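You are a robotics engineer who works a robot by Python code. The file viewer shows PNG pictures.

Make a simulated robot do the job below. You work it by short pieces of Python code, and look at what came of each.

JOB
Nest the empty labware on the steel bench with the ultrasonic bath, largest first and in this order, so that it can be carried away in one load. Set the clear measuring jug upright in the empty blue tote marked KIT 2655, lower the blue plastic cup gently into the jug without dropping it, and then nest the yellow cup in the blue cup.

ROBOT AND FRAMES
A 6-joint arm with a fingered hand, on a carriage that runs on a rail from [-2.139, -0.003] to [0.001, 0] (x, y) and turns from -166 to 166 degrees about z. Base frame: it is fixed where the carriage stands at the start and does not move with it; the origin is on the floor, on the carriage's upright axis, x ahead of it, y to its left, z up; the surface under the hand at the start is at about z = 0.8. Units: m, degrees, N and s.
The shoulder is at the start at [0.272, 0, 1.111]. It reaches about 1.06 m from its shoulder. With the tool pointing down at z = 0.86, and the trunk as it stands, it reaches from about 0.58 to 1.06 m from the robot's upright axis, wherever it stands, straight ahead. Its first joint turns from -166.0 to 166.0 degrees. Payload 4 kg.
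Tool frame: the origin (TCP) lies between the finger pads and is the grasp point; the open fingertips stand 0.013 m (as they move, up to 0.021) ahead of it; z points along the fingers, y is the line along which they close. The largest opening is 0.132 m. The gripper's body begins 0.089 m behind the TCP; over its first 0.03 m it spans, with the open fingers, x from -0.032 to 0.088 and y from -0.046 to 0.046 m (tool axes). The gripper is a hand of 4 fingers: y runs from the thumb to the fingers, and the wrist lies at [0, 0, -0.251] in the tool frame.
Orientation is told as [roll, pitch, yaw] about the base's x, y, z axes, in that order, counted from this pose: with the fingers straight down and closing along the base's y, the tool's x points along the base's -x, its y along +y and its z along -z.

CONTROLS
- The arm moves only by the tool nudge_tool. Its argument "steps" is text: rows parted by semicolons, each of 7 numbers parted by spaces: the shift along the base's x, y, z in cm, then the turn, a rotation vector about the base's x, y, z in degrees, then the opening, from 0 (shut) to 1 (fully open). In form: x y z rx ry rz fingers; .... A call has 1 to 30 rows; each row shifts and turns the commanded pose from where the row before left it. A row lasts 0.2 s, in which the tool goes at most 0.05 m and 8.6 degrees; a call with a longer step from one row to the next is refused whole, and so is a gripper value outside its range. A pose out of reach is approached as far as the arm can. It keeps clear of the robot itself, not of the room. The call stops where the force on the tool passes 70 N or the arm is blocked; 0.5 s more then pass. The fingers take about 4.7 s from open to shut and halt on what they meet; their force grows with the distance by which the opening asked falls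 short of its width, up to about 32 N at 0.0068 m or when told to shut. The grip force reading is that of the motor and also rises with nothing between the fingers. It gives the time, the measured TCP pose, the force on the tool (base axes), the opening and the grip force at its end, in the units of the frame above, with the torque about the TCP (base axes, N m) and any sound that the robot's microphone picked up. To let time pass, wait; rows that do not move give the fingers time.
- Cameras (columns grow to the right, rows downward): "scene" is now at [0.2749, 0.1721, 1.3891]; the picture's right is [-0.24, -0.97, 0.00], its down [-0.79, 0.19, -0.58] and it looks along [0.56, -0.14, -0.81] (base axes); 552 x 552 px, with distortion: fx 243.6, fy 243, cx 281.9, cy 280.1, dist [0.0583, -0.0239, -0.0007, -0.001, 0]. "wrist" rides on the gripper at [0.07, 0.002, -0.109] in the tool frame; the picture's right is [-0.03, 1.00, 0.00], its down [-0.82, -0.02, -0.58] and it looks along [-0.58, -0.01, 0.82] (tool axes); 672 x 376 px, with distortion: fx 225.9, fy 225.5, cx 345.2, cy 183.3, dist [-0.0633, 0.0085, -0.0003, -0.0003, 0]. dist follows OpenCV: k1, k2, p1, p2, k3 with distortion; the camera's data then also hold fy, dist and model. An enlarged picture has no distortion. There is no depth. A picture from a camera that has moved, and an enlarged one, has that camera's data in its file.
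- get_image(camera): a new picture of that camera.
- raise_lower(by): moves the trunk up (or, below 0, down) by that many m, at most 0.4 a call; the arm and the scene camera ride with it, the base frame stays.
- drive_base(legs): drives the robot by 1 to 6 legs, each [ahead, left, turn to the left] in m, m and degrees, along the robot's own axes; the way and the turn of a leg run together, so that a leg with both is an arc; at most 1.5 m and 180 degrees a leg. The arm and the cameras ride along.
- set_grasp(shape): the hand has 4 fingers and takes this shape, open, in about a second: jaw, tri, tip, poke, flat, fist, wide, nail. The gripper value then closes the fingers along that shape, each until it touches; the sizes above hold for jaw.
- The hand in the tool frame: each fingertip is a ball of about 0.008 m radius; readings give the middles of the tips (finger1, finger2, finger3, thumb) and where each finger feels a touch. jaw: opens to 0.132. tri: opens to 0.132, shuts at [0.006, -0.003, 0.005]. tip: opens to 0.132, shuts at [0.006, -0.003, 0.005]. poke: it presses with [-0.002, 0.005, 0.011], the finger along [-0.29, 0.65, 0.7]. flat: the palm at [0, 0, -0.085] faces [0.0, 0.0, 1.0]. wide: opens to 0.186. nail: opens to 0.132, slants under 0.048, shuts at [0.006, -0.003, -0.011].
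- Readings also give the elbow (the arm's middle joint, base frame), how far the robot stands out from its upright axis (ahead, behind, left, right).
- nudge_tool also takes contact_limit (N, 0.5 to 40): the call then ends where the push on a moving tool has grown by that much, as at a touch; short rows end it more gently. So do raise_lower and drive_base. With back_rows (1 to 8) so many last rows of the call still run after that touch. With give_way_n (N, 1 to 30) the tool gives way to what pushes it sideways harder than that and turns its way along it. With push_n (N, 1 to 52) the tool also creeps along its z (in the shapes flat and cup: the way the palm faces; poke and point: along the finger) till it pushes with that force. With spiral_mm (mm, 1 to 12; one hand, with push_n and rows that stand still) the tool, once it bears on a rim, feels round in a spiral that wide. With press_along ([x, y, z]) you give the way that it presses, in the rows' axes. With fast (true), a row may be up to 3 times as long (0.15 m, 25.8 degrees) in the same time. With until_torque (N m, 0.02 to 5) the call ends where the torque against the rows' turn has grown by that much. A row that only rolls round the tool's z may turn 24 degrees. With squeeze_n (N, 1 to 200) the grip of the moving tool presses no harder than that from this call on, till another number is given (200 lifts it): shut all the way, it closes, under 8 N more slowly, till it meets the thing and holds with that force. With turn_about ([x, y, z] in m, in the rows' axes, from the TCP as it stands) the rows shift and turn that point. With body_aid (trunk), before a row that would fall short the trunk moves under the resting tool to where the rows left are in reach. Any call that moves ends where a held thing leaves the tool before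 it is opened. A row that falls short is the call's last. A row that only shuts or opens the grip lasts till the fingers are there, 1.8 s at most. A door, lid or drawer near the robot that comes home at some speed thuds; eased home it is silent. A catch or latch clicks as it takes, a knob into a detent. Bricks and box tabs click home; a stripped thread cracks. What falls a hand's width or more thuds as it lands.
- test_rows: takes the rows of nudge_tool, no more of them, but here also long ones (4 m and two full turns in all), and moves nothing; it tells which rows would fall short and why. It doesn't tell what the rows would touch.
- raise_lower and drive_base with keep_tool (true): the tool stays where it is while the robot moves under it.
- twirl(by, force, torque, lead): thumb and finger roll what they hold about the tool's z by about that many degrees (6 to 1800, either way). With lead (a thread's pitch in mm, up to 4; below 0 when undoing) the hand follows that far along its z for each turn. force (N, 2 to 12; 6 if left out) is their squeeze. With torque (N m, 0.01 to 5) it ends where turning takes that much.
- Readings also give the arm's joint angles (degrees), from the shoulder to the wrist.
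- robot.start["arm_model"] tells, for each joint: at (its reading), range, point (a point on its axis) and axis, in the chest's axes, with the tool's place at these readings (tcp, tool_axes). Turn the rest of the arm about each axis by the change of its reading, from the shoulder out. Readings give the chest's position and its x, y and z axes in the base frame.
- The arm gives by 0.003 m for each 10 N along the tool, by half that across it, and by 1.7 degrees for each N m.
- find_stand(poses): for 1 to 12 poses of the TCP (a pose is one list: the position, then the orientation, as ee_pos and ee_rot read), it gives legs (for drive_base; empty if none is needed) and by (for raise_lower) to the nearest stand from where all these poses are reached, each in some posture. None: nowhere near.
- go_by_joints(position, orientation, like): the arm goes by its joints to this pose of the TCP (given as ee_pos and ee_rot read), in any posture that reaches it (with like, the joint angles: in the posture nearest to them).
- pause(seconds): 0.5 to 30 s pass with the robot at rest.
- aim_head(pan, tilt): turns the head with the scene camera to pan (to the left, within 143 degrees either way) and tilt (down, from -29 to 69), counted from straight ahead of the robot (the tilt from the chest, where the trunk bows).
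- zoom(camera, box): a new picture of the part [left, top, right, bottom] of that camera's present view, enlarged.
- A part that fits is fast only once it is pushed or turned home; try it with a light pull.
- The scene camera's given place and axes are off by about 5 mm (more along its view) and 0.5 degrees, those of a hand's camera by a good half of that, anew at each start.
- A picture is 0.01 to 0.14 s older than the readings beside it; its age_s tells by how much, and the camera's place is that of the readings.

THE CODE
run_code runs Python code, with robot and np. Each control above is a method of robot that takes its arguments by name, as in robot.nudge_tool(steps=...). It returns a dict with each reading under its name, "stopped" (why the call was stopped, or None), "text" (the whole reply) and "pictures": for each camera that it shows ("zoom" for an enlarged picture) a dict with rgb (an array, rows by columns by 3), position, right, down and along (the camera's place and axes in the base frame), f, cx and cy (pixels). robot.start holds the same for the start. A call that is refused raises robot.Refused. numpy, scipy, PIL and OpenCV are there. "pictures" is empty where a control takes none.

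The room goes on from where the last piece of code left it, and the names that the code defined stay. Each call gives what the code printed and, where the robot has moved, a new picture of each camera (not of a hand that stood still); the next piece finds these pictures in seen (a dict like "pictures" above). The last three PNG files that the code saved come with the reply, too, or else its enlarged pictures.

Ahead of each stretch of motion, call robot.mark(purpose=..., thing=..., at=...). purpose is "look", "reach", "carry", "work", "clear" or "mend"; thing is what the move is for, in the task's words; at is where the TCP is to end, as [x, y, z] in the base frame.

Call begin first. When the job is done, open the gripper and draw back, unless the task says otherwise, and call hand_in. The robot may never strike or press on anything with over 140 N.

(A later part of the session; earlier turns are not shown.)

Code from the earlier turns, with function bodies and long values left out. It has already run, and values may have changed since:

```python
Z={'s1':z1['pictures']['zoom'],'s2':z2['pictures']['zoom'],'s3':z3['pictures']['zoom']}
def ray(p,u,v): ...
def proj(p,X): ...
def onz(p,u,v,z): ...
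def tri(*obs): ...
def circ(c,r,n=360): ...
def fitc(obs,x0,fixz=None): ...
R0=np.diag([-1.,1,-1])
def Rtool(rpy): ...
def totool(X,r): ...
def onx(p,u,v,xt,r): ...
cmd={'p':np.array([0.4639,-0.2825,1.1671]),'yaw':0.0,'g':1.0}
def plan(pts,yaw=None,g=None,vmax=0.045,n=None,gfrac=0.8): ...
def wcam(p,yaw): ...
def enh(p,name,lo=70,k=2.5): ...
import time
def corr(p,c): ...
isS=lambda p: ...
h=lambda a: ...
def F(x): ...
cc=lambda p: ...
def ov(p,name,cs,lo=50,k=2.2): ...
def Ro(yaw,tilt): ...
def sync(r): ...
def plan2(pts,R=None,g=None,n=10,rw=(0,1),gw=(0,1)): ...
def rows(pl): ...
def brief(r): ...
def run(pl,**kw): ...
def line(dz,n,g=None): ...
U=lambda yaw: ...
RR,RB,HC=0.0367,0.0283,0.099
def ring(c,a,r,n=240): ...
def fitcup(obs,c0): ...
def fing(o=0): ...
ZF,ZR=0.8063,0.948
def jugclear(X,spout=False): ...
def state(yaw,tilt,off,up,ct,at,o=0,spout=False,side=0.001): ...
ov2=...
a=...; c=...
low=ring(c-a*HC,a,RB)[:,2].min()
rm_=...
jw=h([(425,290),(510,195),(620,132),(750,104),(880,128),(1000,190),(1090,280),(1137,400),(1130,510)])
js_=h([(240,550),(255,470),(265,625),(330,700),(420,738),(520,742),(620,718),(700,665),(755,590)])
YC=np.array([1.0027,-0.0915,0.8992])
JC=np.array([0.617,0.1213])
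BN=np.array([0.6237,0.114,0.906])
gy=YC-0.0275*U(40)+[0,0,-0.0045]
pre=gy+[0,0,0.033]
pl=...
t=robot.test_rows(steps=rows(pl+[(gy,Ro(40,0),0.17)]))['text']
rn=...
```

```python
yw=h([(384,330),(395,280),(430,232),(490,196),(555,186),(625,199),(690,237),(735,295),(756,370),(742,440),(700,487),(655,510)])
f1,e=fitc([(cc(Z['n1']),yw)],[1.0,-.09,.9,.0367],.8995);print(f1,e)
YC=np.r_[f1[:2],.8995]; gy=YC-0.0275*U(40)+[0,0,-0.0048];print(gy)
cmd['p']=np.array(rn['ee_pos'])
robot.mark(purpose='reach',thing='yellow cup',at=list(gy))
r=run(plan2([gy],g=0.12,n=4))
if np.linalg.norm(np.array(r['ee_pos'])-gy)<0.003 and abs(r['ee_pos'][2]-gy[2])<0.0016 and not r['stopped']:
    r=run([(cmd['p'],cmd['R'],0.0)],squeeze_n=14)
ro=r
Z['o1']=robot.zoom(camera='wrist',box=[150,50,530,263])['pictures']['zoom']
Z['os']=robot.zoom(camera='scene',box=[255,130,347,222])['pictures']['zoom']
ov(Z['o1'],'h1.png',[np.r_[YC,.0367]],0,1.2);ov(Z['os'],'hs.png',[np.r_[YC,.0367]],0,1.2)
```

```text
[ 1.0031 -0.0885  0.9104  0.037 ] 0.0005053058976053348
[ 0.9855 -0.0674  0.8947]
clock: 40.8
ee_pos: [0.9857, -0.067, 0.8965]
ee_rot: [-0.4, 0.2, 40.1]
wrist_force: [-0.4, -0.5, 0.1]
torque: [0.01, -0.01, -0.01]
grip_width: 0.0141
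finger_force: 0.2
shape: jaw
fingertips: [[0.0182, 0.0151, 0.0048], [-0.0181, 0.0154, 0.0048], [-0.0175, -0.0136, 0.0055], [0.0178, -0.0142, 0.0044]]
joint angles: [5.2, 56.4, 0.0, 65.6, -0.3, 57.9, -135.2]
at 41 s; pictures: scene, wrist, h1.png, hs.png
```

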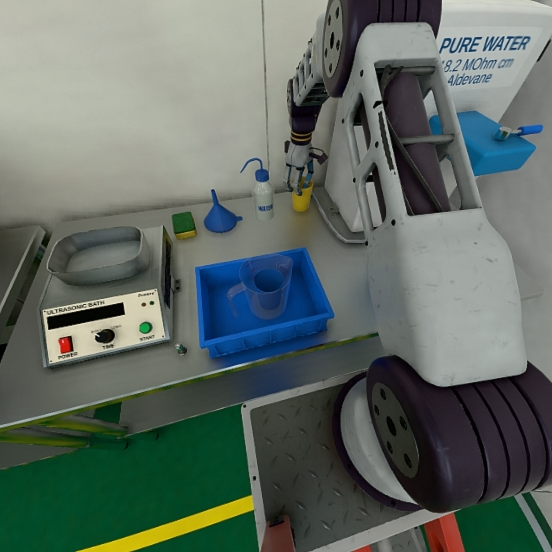

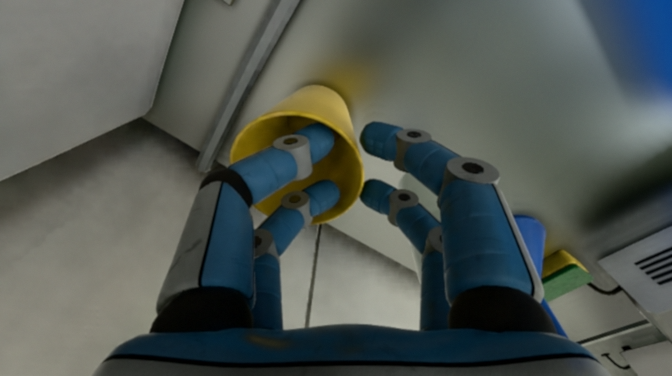

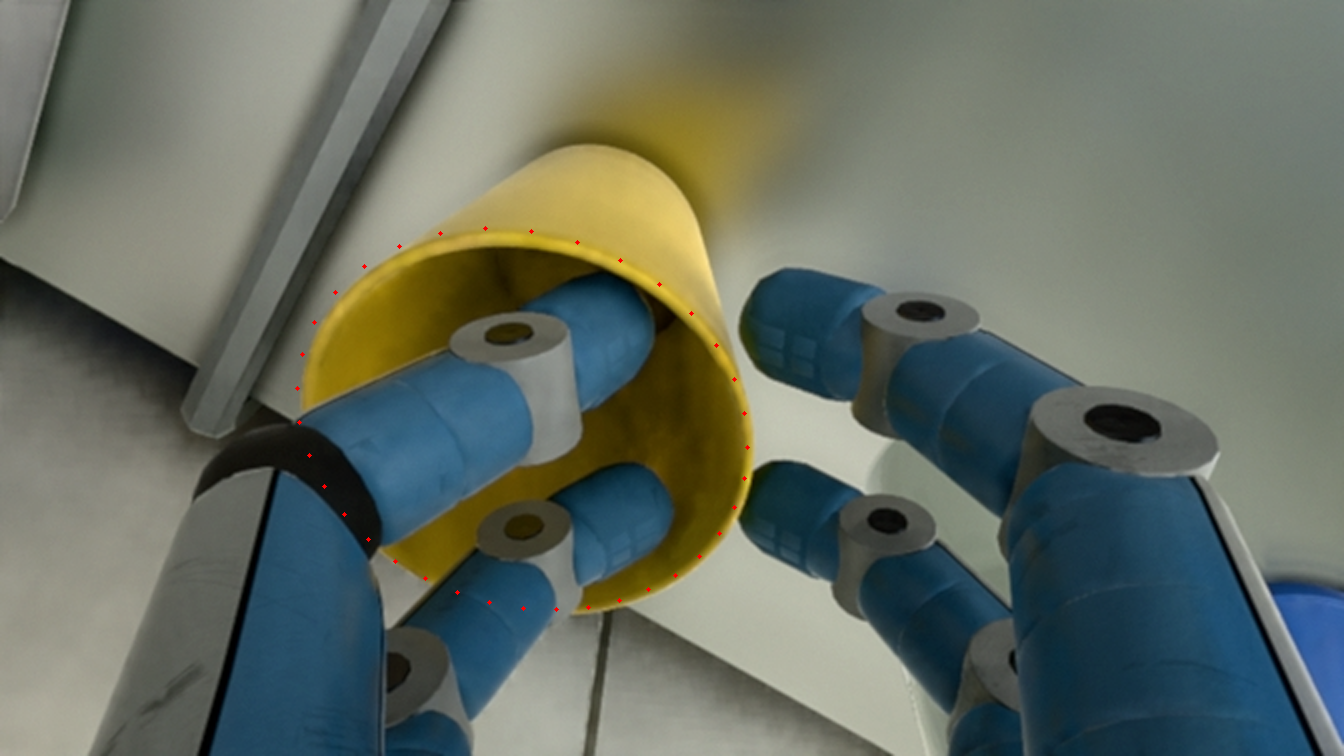

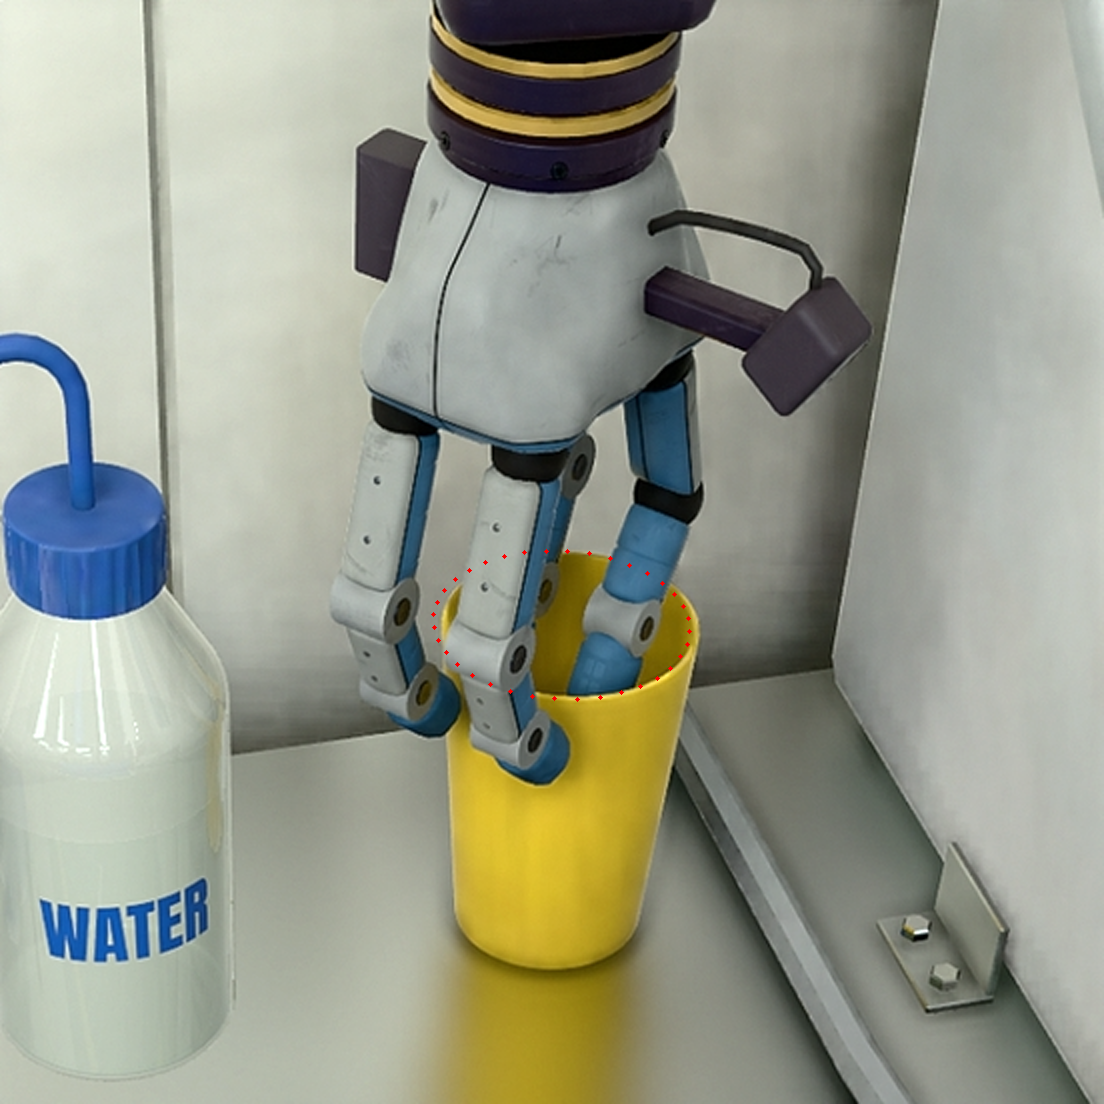

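```python
q=cmd['p']+[0,0.0005,-0.0022]
r=run([(q,cmd['R'],0.09),(q,cmd['R'],0.0)],squeeze_n=14)
if r['finger_force']>8 and not r['stopped']:
    robot.mark(purpose='carry',thing='yellow cup',at=[0.606,0.134,0.924])
    r=run(plan2([cmd['p']+[-0.004,0,0.025]],n=3))
rp=r
Z['p1']=robot.zoom(camera='wrist',box=[150,50,530,263])['pictures']['zoom']
Z['ps']=robot.zoom(camera='scene',box=[255,130,347,222])['pictures']['zoom']
enh(Z['p1'],'h1.png',0,1.2);enh(Z['ps'],'hs.png',0,1.2)
```

```text
clock: 42.3
ee_pos: [0.9845, -0.0653, 0.895]
ee_rot: [-0.4, 0.2, 40.1]
wrist_force: [0.1, 0.0, 0.5]
torque: [0.0, -0.01, 0.01]
grip_width: 0.0042
finger_force: 14.1
shape: jaw
fingertips: [[0.0181, 0.0076, 0.004], [-0.0185, 0.0084, 0.0047], [-0.0173, -0.0073, 0.0042], [0.0183, -0.0079, 0.0039]]
touch: [[0.0162, 0.0023, 0.0032], [-0.0167, 0.0046, 0.0038], [-0.0217, -0.004, 0.0057], [0.02, -0.0045, 0.0041]]
joint angles: [5.2, 56.4, 0.0, 65.6, -0.3, 57.8, -135.1]
clock: 43.4
ee_pos: [0.9798, -0.0654, 0.9189]
ee_rot: [0.1, 0.3, 40.1]
wrist_force: [0.1, 0.8, 0.2]
torque: [0.01, -0.01, 0.06]
grip_width: 0.0039
finger_force: 14.7
shape: jaw
fingertips: [[0.0181, 0.0076, 0.004], [-0.0185, 0.0084, 0.0047], [-0.0173, -0.0073, 0.0042], [0.0183, -0.0079, 0.0039]]
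touch: [[0.017, 0.0027, 0.004], [-0.0174, 0.0035, 0.004], [-0.0225, -0.0047, 0.0052], [0.0212, -0.0038, 0.0036]]
joint angles: [5.2, 54.3, 0.0, 65.9, -0.2, 60.0, -135.2]
at 43 s; pictures: scene, wrist, h1.png, hs.png
```

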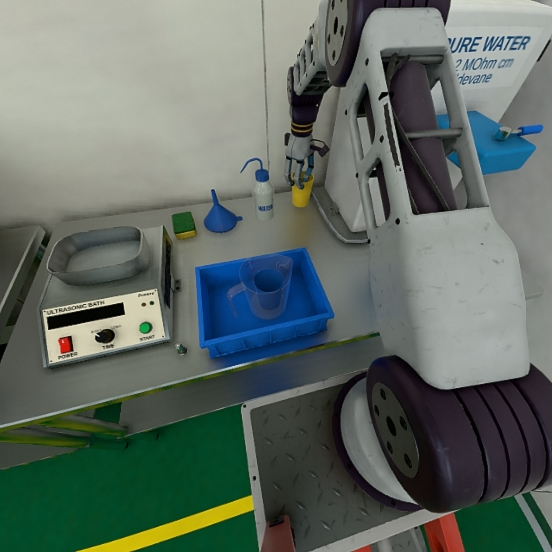

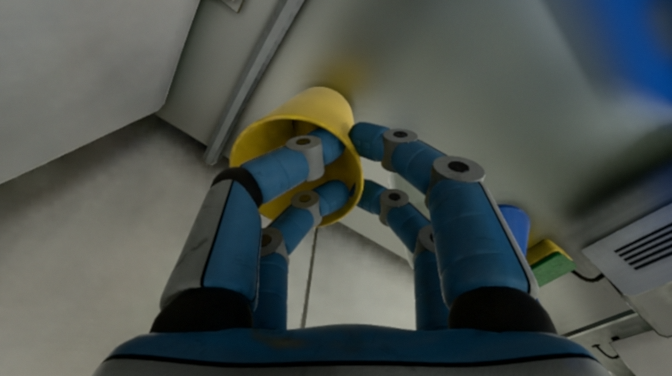

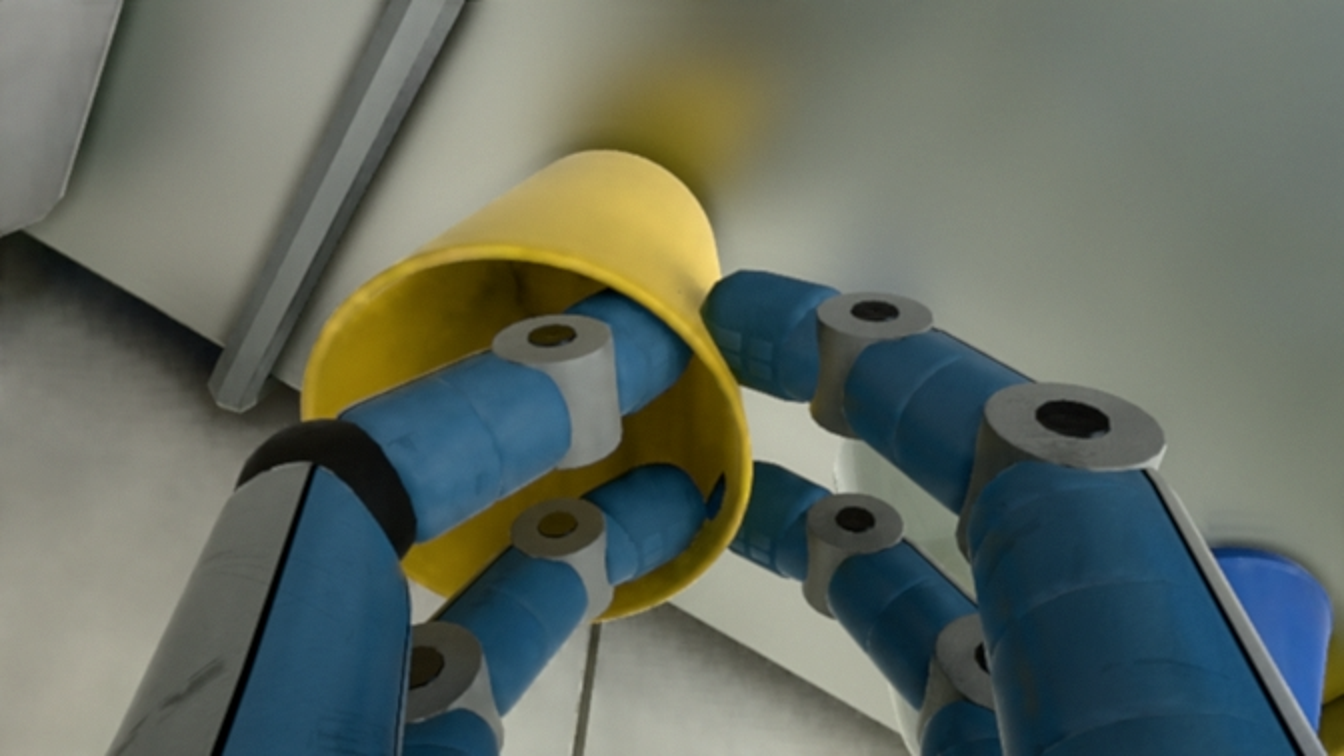

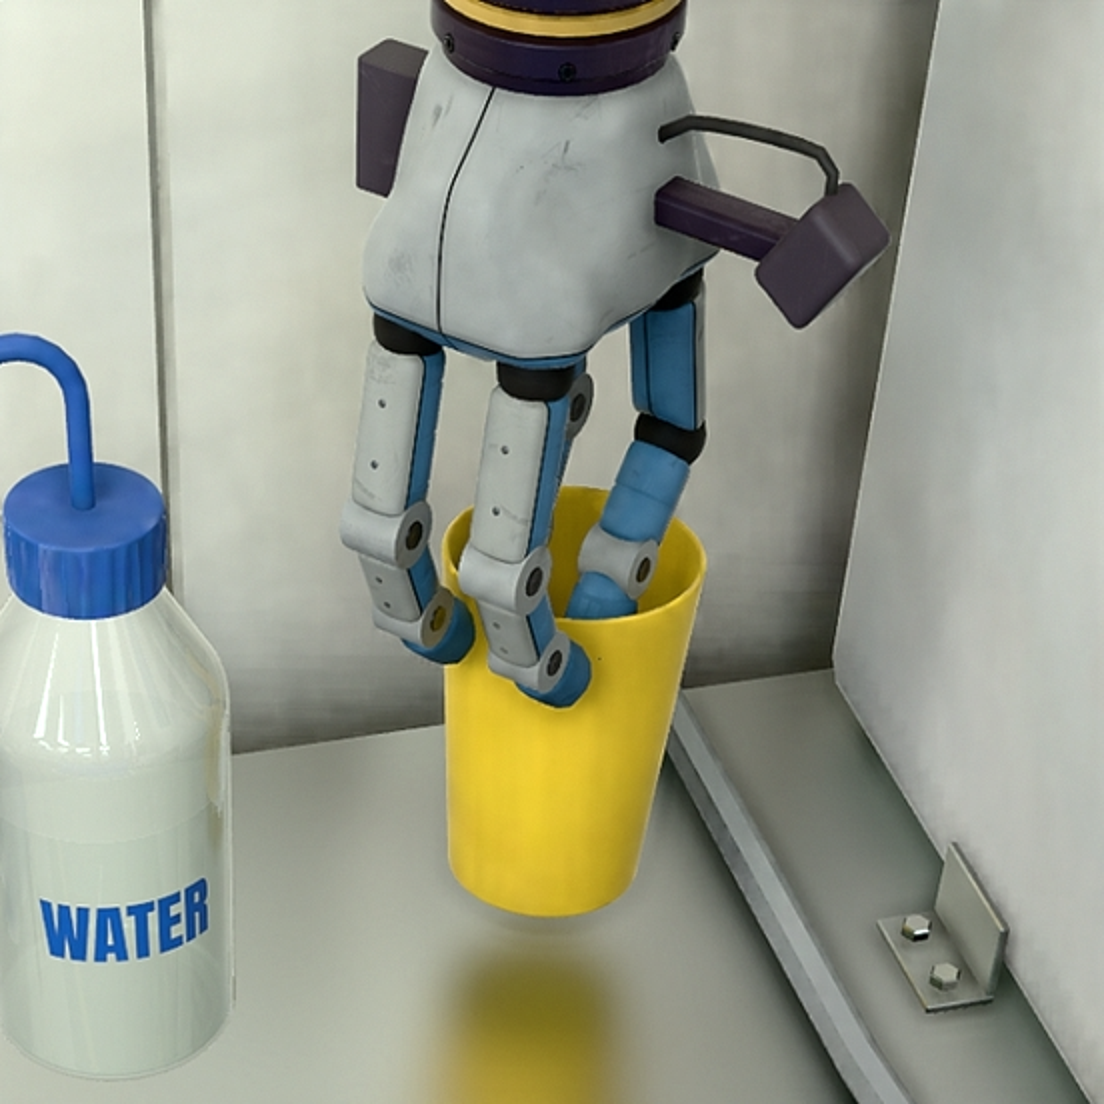

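```python
HC=0.100
c,a=fitcup([(Z['p1'],'rim',h([(301,405),(315,345),(360,290),(430,253),(500,243),(580,259),(660,298),(720,360),(751,460),(735,540),(685,590),(610,620)])),
 (Z['p1'],'base',h([(560,161),(605,150),(655,165),(695,200),(715,240)])),
 (Z['ps'],'rim',h([(442,545),(460,513),(580,486),(685,522),(707,560),(690,592),(640,615),(580,622)])),
 (Z['ps'],'base',h([(449,865),(475,898),(540,916),(600,907),(632,882)]))],[1.0,-.087,.924])
cy_=totool(c,rp); ay=Rtool(rp['ee_rot']).T@a; print('in tool',cy_,ay,np.degrees(np.arctan2(ay[1],-ay[2])))
for tilt in (0,1.5,3):
  for nest in (0.03,0.024,0.018):
    M=Ro(42,tilt).as_matrix()@R0; p=BN+[0,0,nest]-M@cy_
    print(tilt,nest,p,M@ay,{k:round(1000*float(jugclear(v@M.T+p).min()-0.0088),1) for k,v in fing(-0.001).items()})
```

```text
rim centre [ 0.9992 -0.0856  0.9249] axis [ 0.0317 -0.0199  0.9993] tilt 2.1 rms px 2.69
in tool [-0.0018 -0.028  -0.0061] [-0.0062 -0.0339 -0.9994] -1.9442688960922339
0 0.03 [0.6036 0.1336 0.9299] [ 0.0273 -0.0211  0.9994] {'f1': -0.8, 'f2': 0.4, 'f3': 26.6, 'th': 22.3}
0 0.024 [0.6036 0.1336 0.9239] [ 0.0273 -0.0211  0.9994] {'f1': -3.2, 'f2': -2.1, 'f3': 26.2, 'th': 21.9}
0 0.018 [0.6036 0.1336 0.9179] [ 0.0273 -0.0211  0.9994] {'f1': -5.5, 'f2': -4.6, 'f3': 24.6, 'th': 19.9}
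1.5 0.03 [0.6038 0.1334 0.9292] [ 0.0098 -0.0016  1.    ] {'f1': -1.7, 'f2': -0.6, 'f3': 26.7, 'th': 22.5}
1.5 0.024 [0.6038 0.1334 0.9232] [ 0.0098 -0.0016  1.    ] {'f1': -4.3, 'f2': -3.3, 'f3': 26.3, 'th': 22.0}
1.5 0.018 [0.6038 0.1334 0.9172] [ 0.0098 -0.0016  1.    ] {'f1': -7.0, 'f2': -5.9, 'f3': 25.3, 'th': 20.7}
3 0.03 [0.6039 0.1333 0.9285] [-0.0077  0.0178  0.9998] {'f1': -2.7, 'f2': -1.6, 'f3': 26.8, 'th': 22.6}
3 0.024 [0.6039 0.1333 0.9225] [-0.0077  0.0178  0.9998] {'f1': -5.4, 'f2': -4.3, 'f3': 26.4, 'th': 22.2}
3 0.018 [0.6039 0.1333 0.9165] [-0.0077  0.0178  0.9998] {'f1': -7.8, 'f2': -7.2, 'f3': 26.0, 'th': 21.5}
at 43 s; pictures: none, as the robot has not moved
```

```python
cmd['p']=np.array(rp['ee_pos'])
robot.mark(purpose='carry',thing='yellow cup',at=[0.607,0.130,0.922])
pl=plan2([[0.93,-0.068,1.01],[0.76,0.01,1.08],[0.604,0.1333,1.09],[0.604,0.1333,1.04],[0.604,0.1333,1.004]],R=Ro(42,1.5),n=16,rw=(0.2,0.8))
for p,Q,_ in pl[7:]:
    M=Q.as_matrix()@R0; cup=np.concatenate([ring(cy_-ay*HC*t,ay,RR+(RB-RR)*t,60) for t in np.linspace(0,1,11)])@M.T+p
    print(p,round(float(np.hypot(np.linalg.norm(cup[:,:2]-JC,axis=1)-0.059,cup[:,2]-ZR).min()),3))
t=robot.test_rows(steps=rows(pl))['text']
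if t.startswith('every'):
    r=run(pl); rq=r
    Z['q1']=robot.zoom(camera='wrist',box=[130,30,510,243])['pictures']['zoom']
    Z['qs']=robot.zoom(camera='scene',box=[210,215,320,325])['pictures']['zoom']
    ov2(Z['q1'],'h1.png',rq,cy_,ay,[np.r_[BN,.0367]],1.3);ov2(Z['qs'],'hs.png',rq,cy_,ay,[np.r_[BN,.0367]],1.3)
```

```text
[0.7722 0.0093 1.0698] 0.133
[0.739  0.0302 1.0775] 0.098
[0.7066 0.0529 1.0827] 0.066
[0.675  0.0772 1.0854] 0.046
[0.6437 0.1019 1.0854] 0.044
[0.613  0.1262 1.0785] 0.038
[0.604  0.1333 1.0439] 0.021
[0.604  0.1333 1.0173] 0.019
[0.604  0.1333 1.004 ] 0.018
clock: 47.1
ee_pos: [0.6047, 0.133, 1.004]
ee_rot: [-1.4, 0.0, 42.0]
wrist_force: [-0.6, -0.7, -0.2]
torque: [0.0, -0.02, -0.03]
grip_width: 0.004
finger_force: 14.3
shape: jaw
fingertips: [[0.0181, 0.0076, 0.004], [-0.0182, 0.0086, 0.0037], [-0.0173, -0.0073, 0.0042], [0.0183, -0.0079, 0.0039]]
touch: [[0.016, 0.0032, 0.0039], [-0.0172, 0.0033, 0.0044], [-0.0218, -0.0038, 0.005], [0.0204, -0.0038, 0.004]]
joint angles: [-22.6, 7.1, 0.0, 134.9, -2.2, 37.6, -107.7]
at 47 s; pictures: scene, wrist, h1.png, hs.png
```

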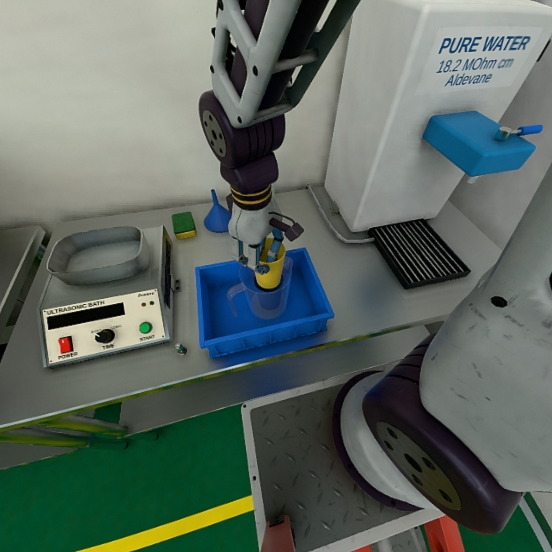

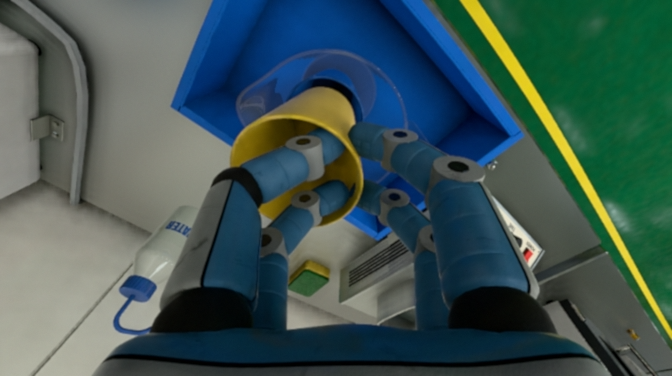

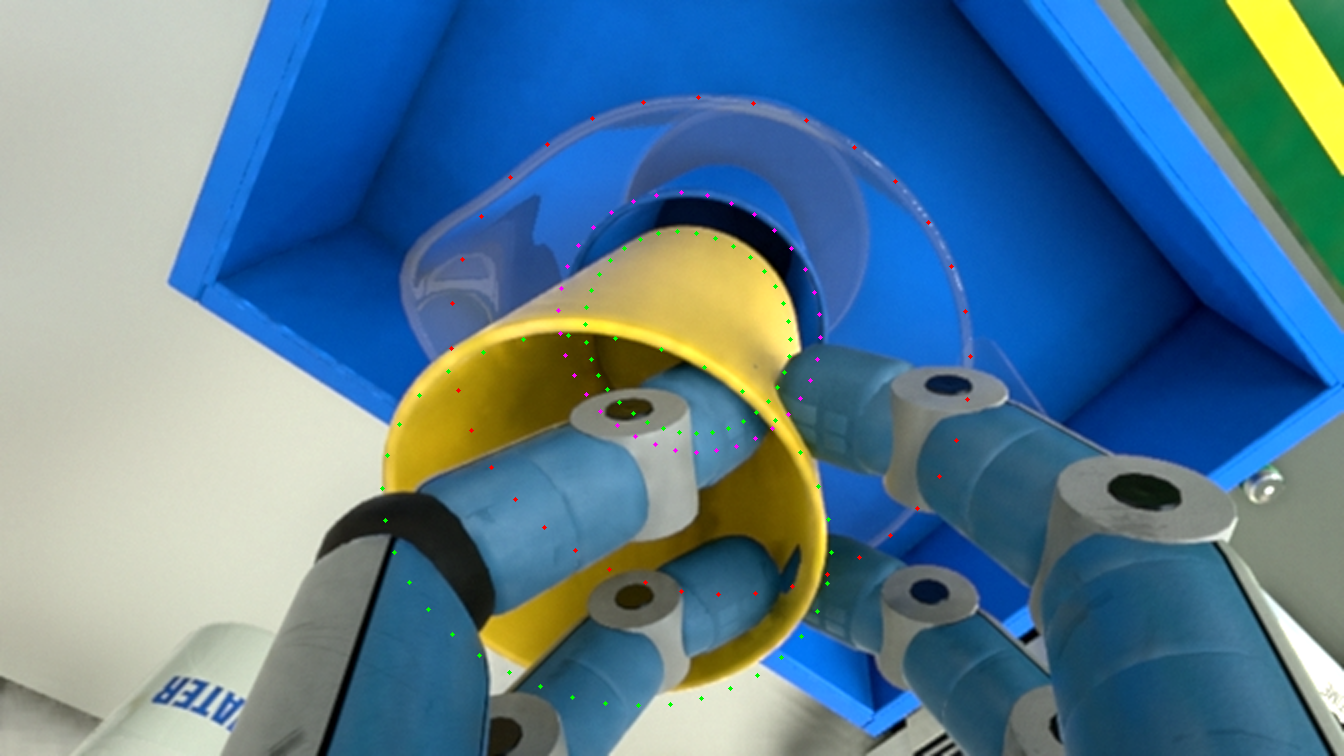

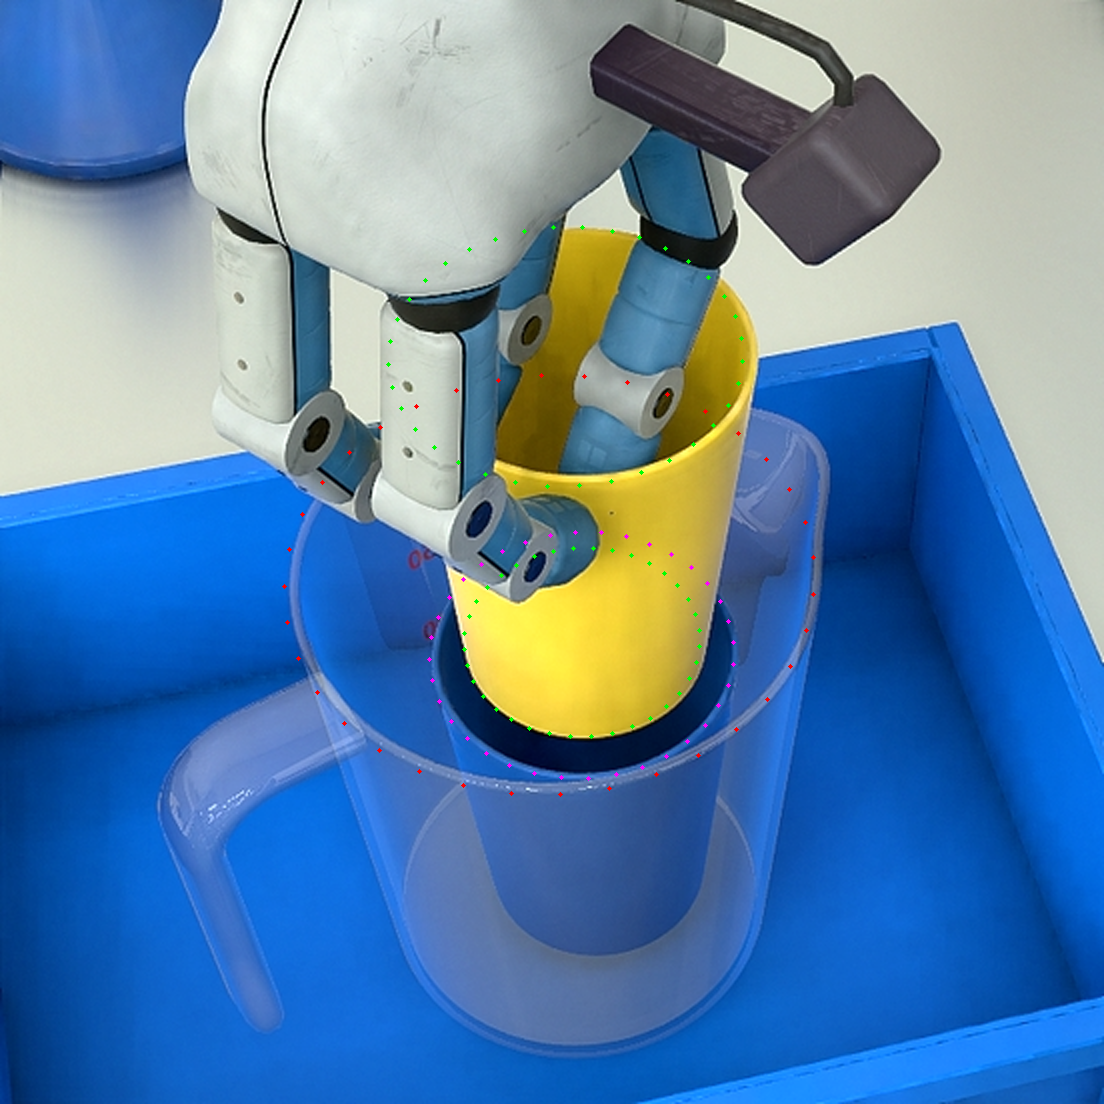

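```python
cmd['p']=np.array(rq['ee_pos'])
r=run(plan2([[0.6043,0.1332,0.946]],n=6))
if np.linalg.norm(r['wrist_force'])<2.5:
    p0=cmd['p'].copy()
    pl=[(p0+U(42)*min(0.005,0.0005*(i+1))+[0,0,-0.002*(i+1)],cmd['R'],0.0) for i in range(17)]
    r=run(pl,contact_limit=2.0)
rr=r
Z['r1']=robot.zoom(camera='wrist',box=[130,30,550,265])['pictures']['zoom']
Z['rs']=robot.zoom(camera='scene',box=[215,232,307,324])['pictures']['zoom']
ov2(Z['r1'],'h1.png',rr,cy_,ay,[np.r_[BN,.0367]],1.3);ov2(Z['rs'],'hs.png',rr,cy_,ay,[np.r_[BN,.0367]],1.3)
```

```text
clock: 48.8
ee_pos: [0.6048, 0.1324, 0.9462]
ee_rot: [-1.5, 0.0, 42.1]
wrist_force: [-0.8, 0.3, 1.4]
torque: [-0.06, 0.01, -0.03]
grip_width: 0.004
finger_force: 14.4
shape: jaw
fingertips: [[0.0181, 0.0076, 0.004], [-0.0182, 0.0086, 0.0037], [-0.0173, -0.0073, 0.0042], [0.0183, -0.0079, 0.0039]]
touch: [[0.0164, 0.003, 0.004], [-0.0168, 0.0032, 0.0032], [-0.0228, -0.0038, 0.0051], [0.0211, -0.0042, 0.0043]]
joint angles: [-22.7, 14.5, 0.0, 137.7, -3.0, 27.5, -106.7]
clock: 49.7
ee_pos: [0.6048, 0.1324, 0.9461]
ee_rot: [-1.5, 0.0, 42.1]
wrist_force: [-1.0, -1.0, 0.4]
torque: [-0.07, -0.01, -0.02]
grip_width: 0.0041
finger_force: 13.9
shape: jaw
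fingertips: [[0.0181, 0.0076, 0.004], [-0.0182, 0.0086, 0.0037], [-0.0173, -0.0073, 0.0042], [0.0183, -0.0079, 0.0039]]
touch: [[0.0157, 0.003, 0.0044], [-0.0167, 0.0037, 0.0045], [-0.0223, -0.0043, 0.0051], [0.0211, -0.0034, 0.0042]]
joint angles: [-22.7, 14.5, 0.0, 137.7, -3.1, 27.4, -106.6]
stopped in row 2: the force on the tool changed by as much as was asked; the commanded pose now lies on the row's line, as far along as the tool got
at 50 s; pictures: scene, wrist, h1.png, hs.png
```

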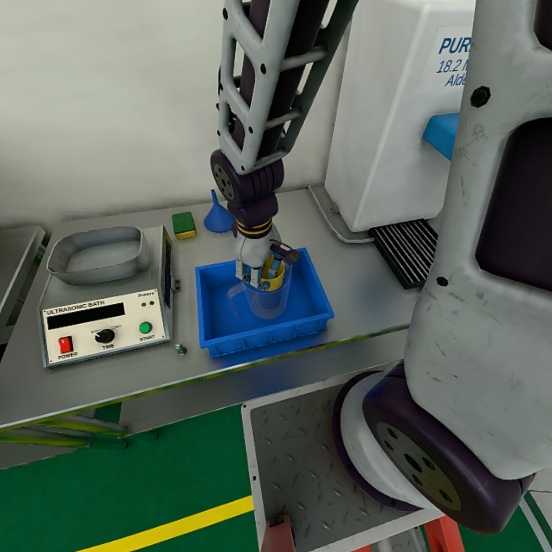

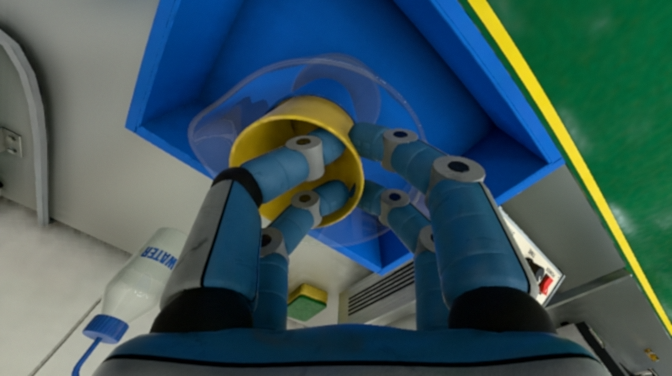

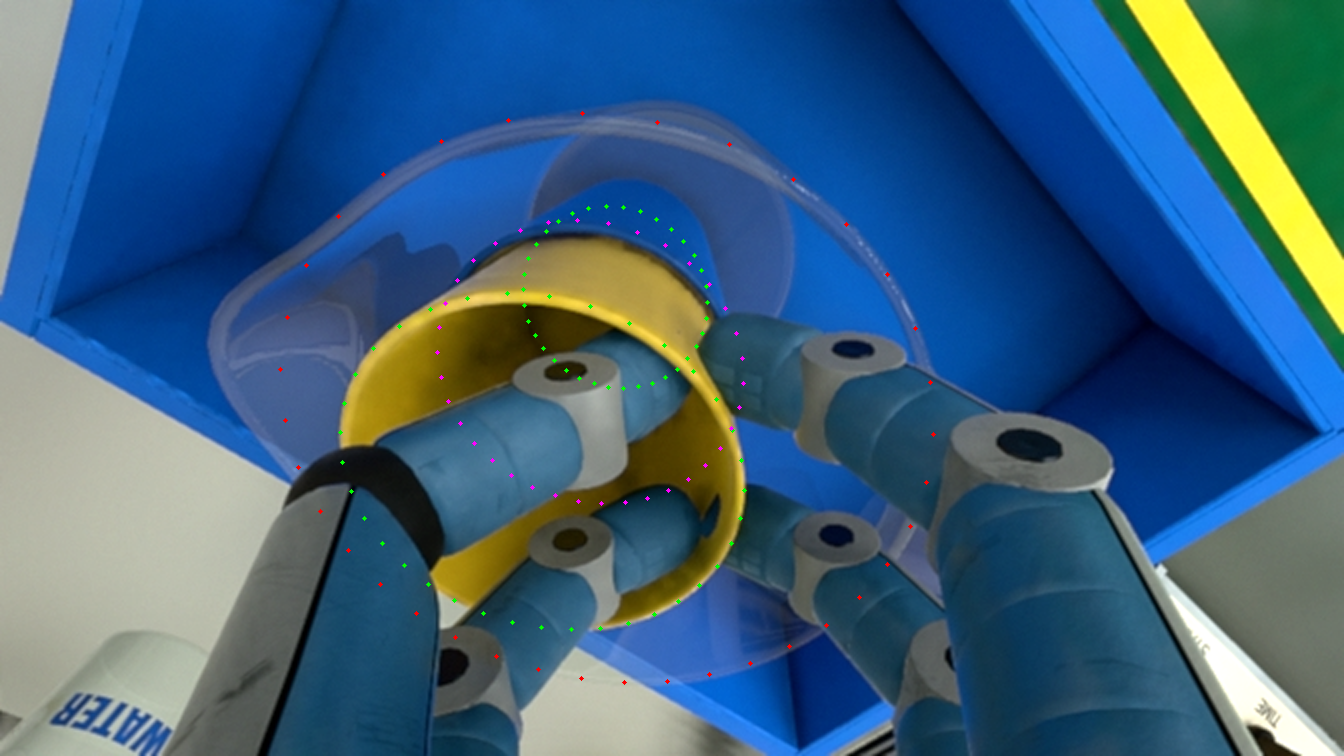

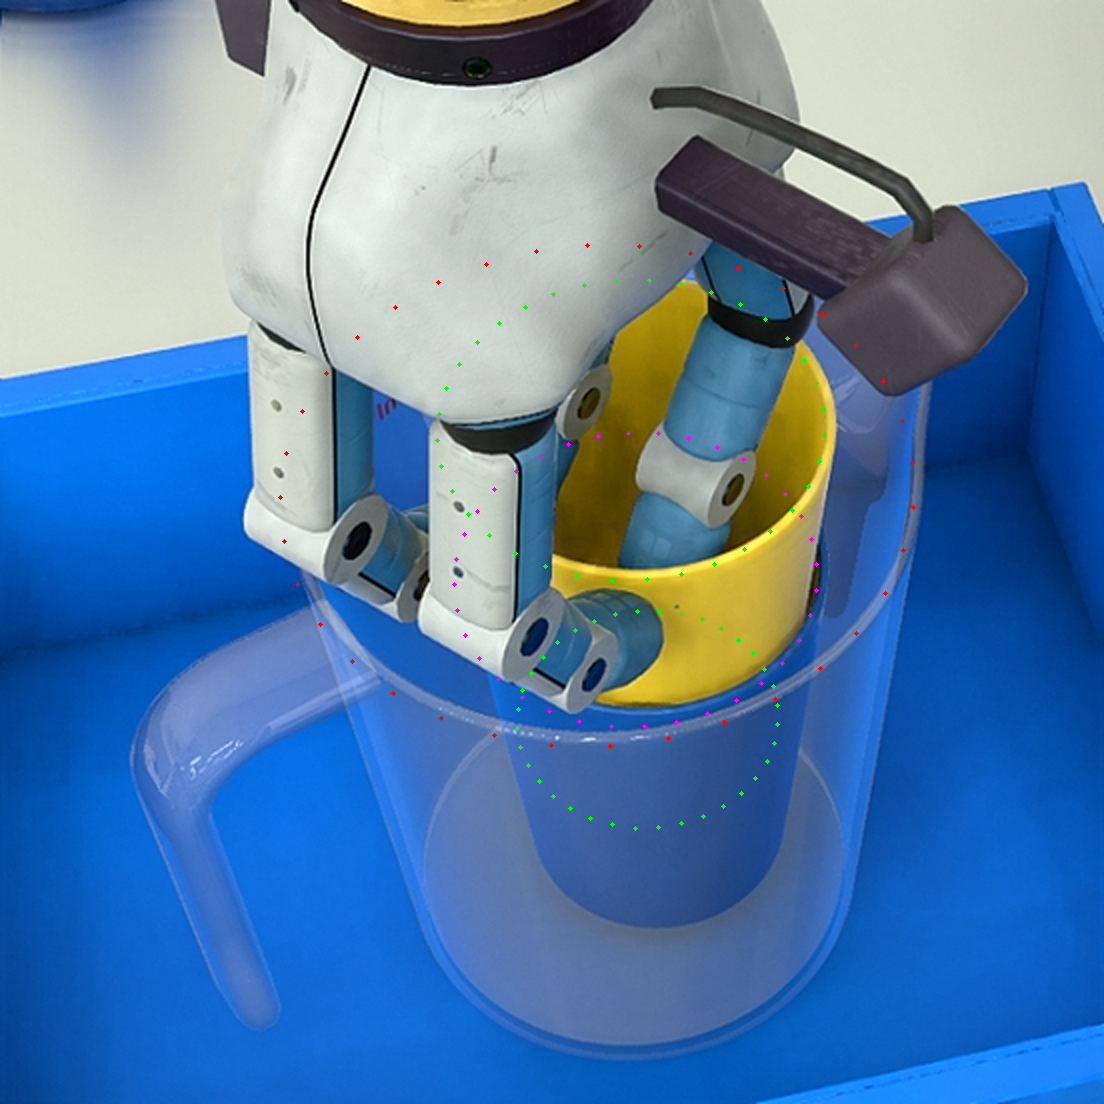

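```python
robot.mark(purpose='work',thing='yellow cup',at=[0.605,0.132,0.935])
r=run(line(-0.012,10),contact_limit=4.5); rs=r
Z['r2']=robot.zoom(camera='wrist',box=[130,30,550,265])['pictures']['zoom']
Z['rs2']=robot.zoom(camera='scene',box=[215,232,307,324])['pictures']['zoom']
ov2(Z['r2'],'h1.png',rs,cy_,ay,[np.r_[BN,.0367]],1.3);ov2(Z['rs2'],'hs.png',rs,cy_,ay,[np.r_[BN,.0367]],1.3)
```

```text
clock: 50.9
ee_pos: [0.6049, 0.1327, 0.9458]
ee_rot: [-1.5, 0.0, 42.1]
wrist_force: [-1.1, -0.1, 2.5]
torque: [-0.07, 0.03, -0.04]
grip_width: 0.0045
finger_force: 14.2
shape: jaw
fingertips: [[0.0181, 0.0076, 0.004], [-0.0182, 0.0086, 0.0037], [-0.0173, -0.0073, 0.0042], [0.0183, -0.0079, 0.0039]]
touch: [[0.0157, 0.0037, 0.0031], [-0.0173, 0.0044, 0.0044], [-0.0215, -0.0037, 0.0065], [0.0209, -0.0034, 0.0036]]
joint angles: [-22.8, 14.5, 0.0, 137.7, -3.1, 27.4, -106.6]
stopped in row 4: the force on the tool changed by as much as was asked; the commanded pose now lies on the row's line, as far along as the tool got
at 51 s; pictures: scene, wrist, h1.png, hs.png
```

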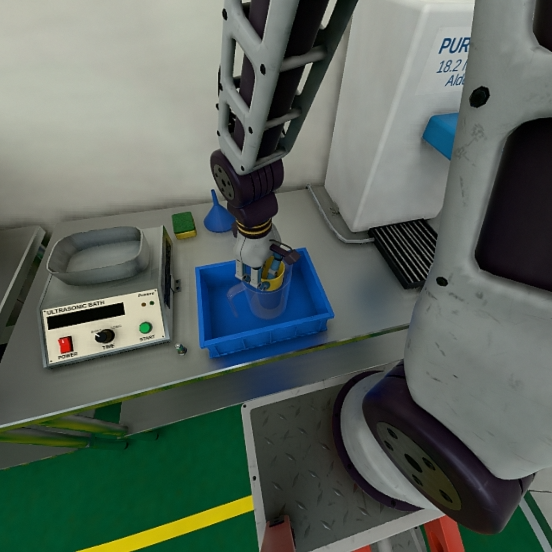

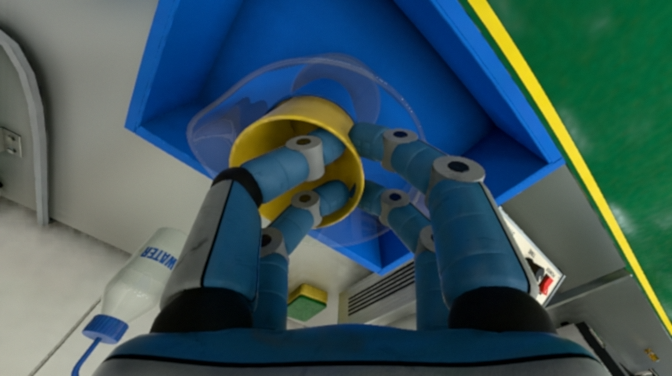

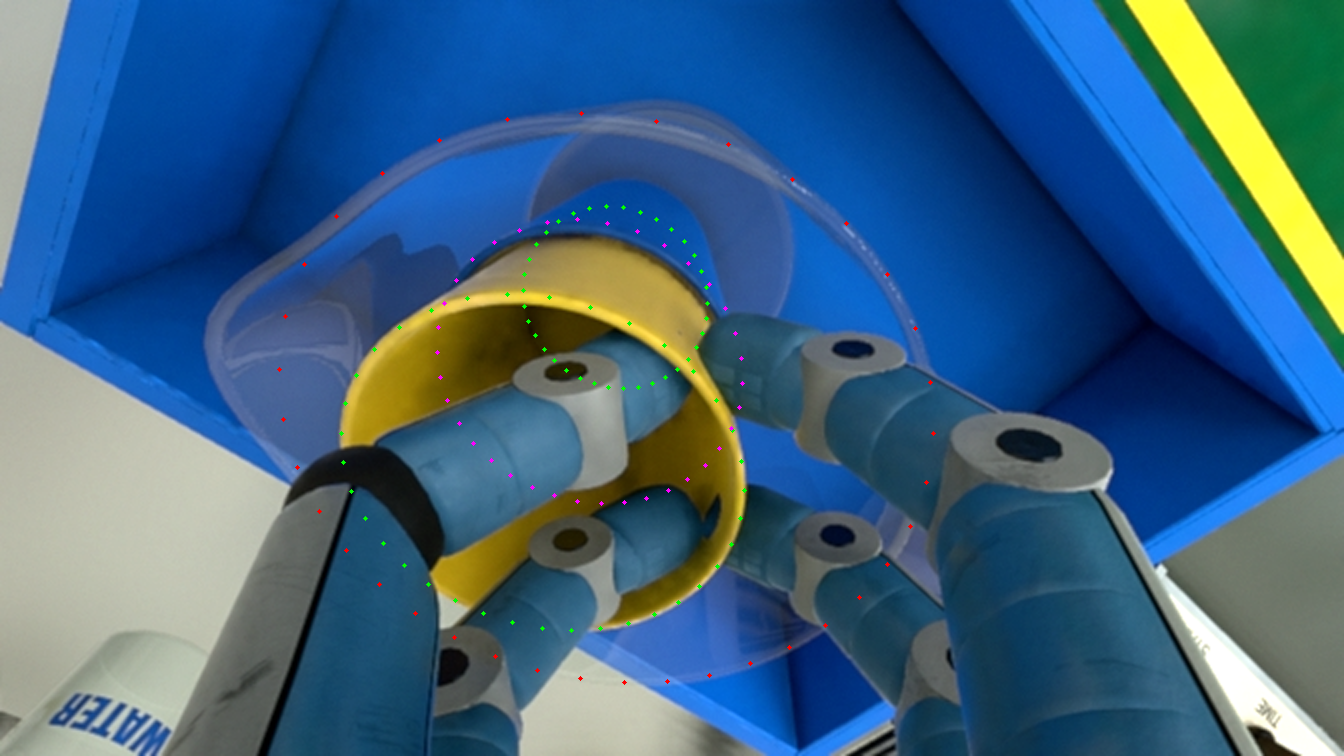

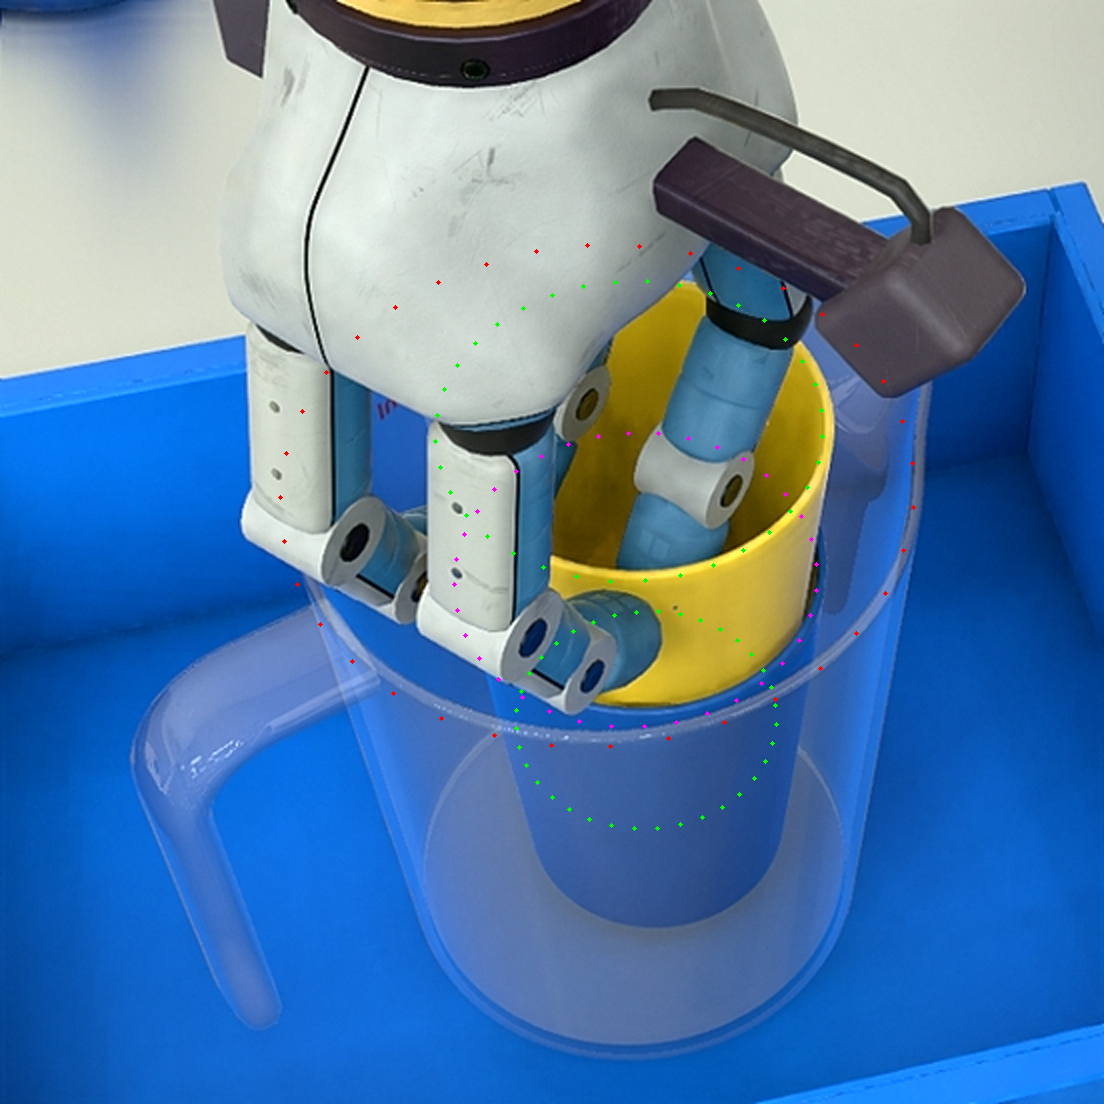

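```python
robot.mark(purpose='clear',thing='yellow cup',at=[0.58,0.0,1.10])
r=run([(cmd['p'],cmd['R'],0.13)]); rt=r
Z['t1']=robot.zoom(camera='wrist',box=[130,30,550,265])['pictures']['zoom']
Z['ts']=robot.zoom(camera='scene',box=[215,232,307,324])['pictures']['zoom']
ov2(Z['t1'],'h1.png',rt,cy_,ay,[np.r_[BN,.0367]],1.3);ov2(Z['ts'],'hs.png',rt,cy_,ay,[np.r_[BN,.0367]],1.3)
```

```text
clock: 52.4
ee_pos: [0.6048, 0.1339, 0.9456]
ee_rot: [-1.4, 0.0, 42.1]
wrist_force: [0.1, -1.0, 0.3]
mean force: [0.06, 0.13, 0.88]
torque: [0.0, -0.01, 0.01]
grip_width: 0.0176
finger_force: 0.1
shape: jaw
fingertips: [[0.0181, 0.0171, 0.0051], [-0.0183, 0.0171, 0.0049], [-0.018, -0.0167, 0.0051], [0.018, -0.0168, 0.005]]
touch: [[0.0209, 0.0392, -0.0043], [-0.0195, 0.0402, -0.0045], -, -]
joint angles: [-22.7, 14.6, 0.0, 137.7, -2.8, 27.3, -106.9]
at 52 s; pictures: scene, wrist, h1.png, hs.png
```

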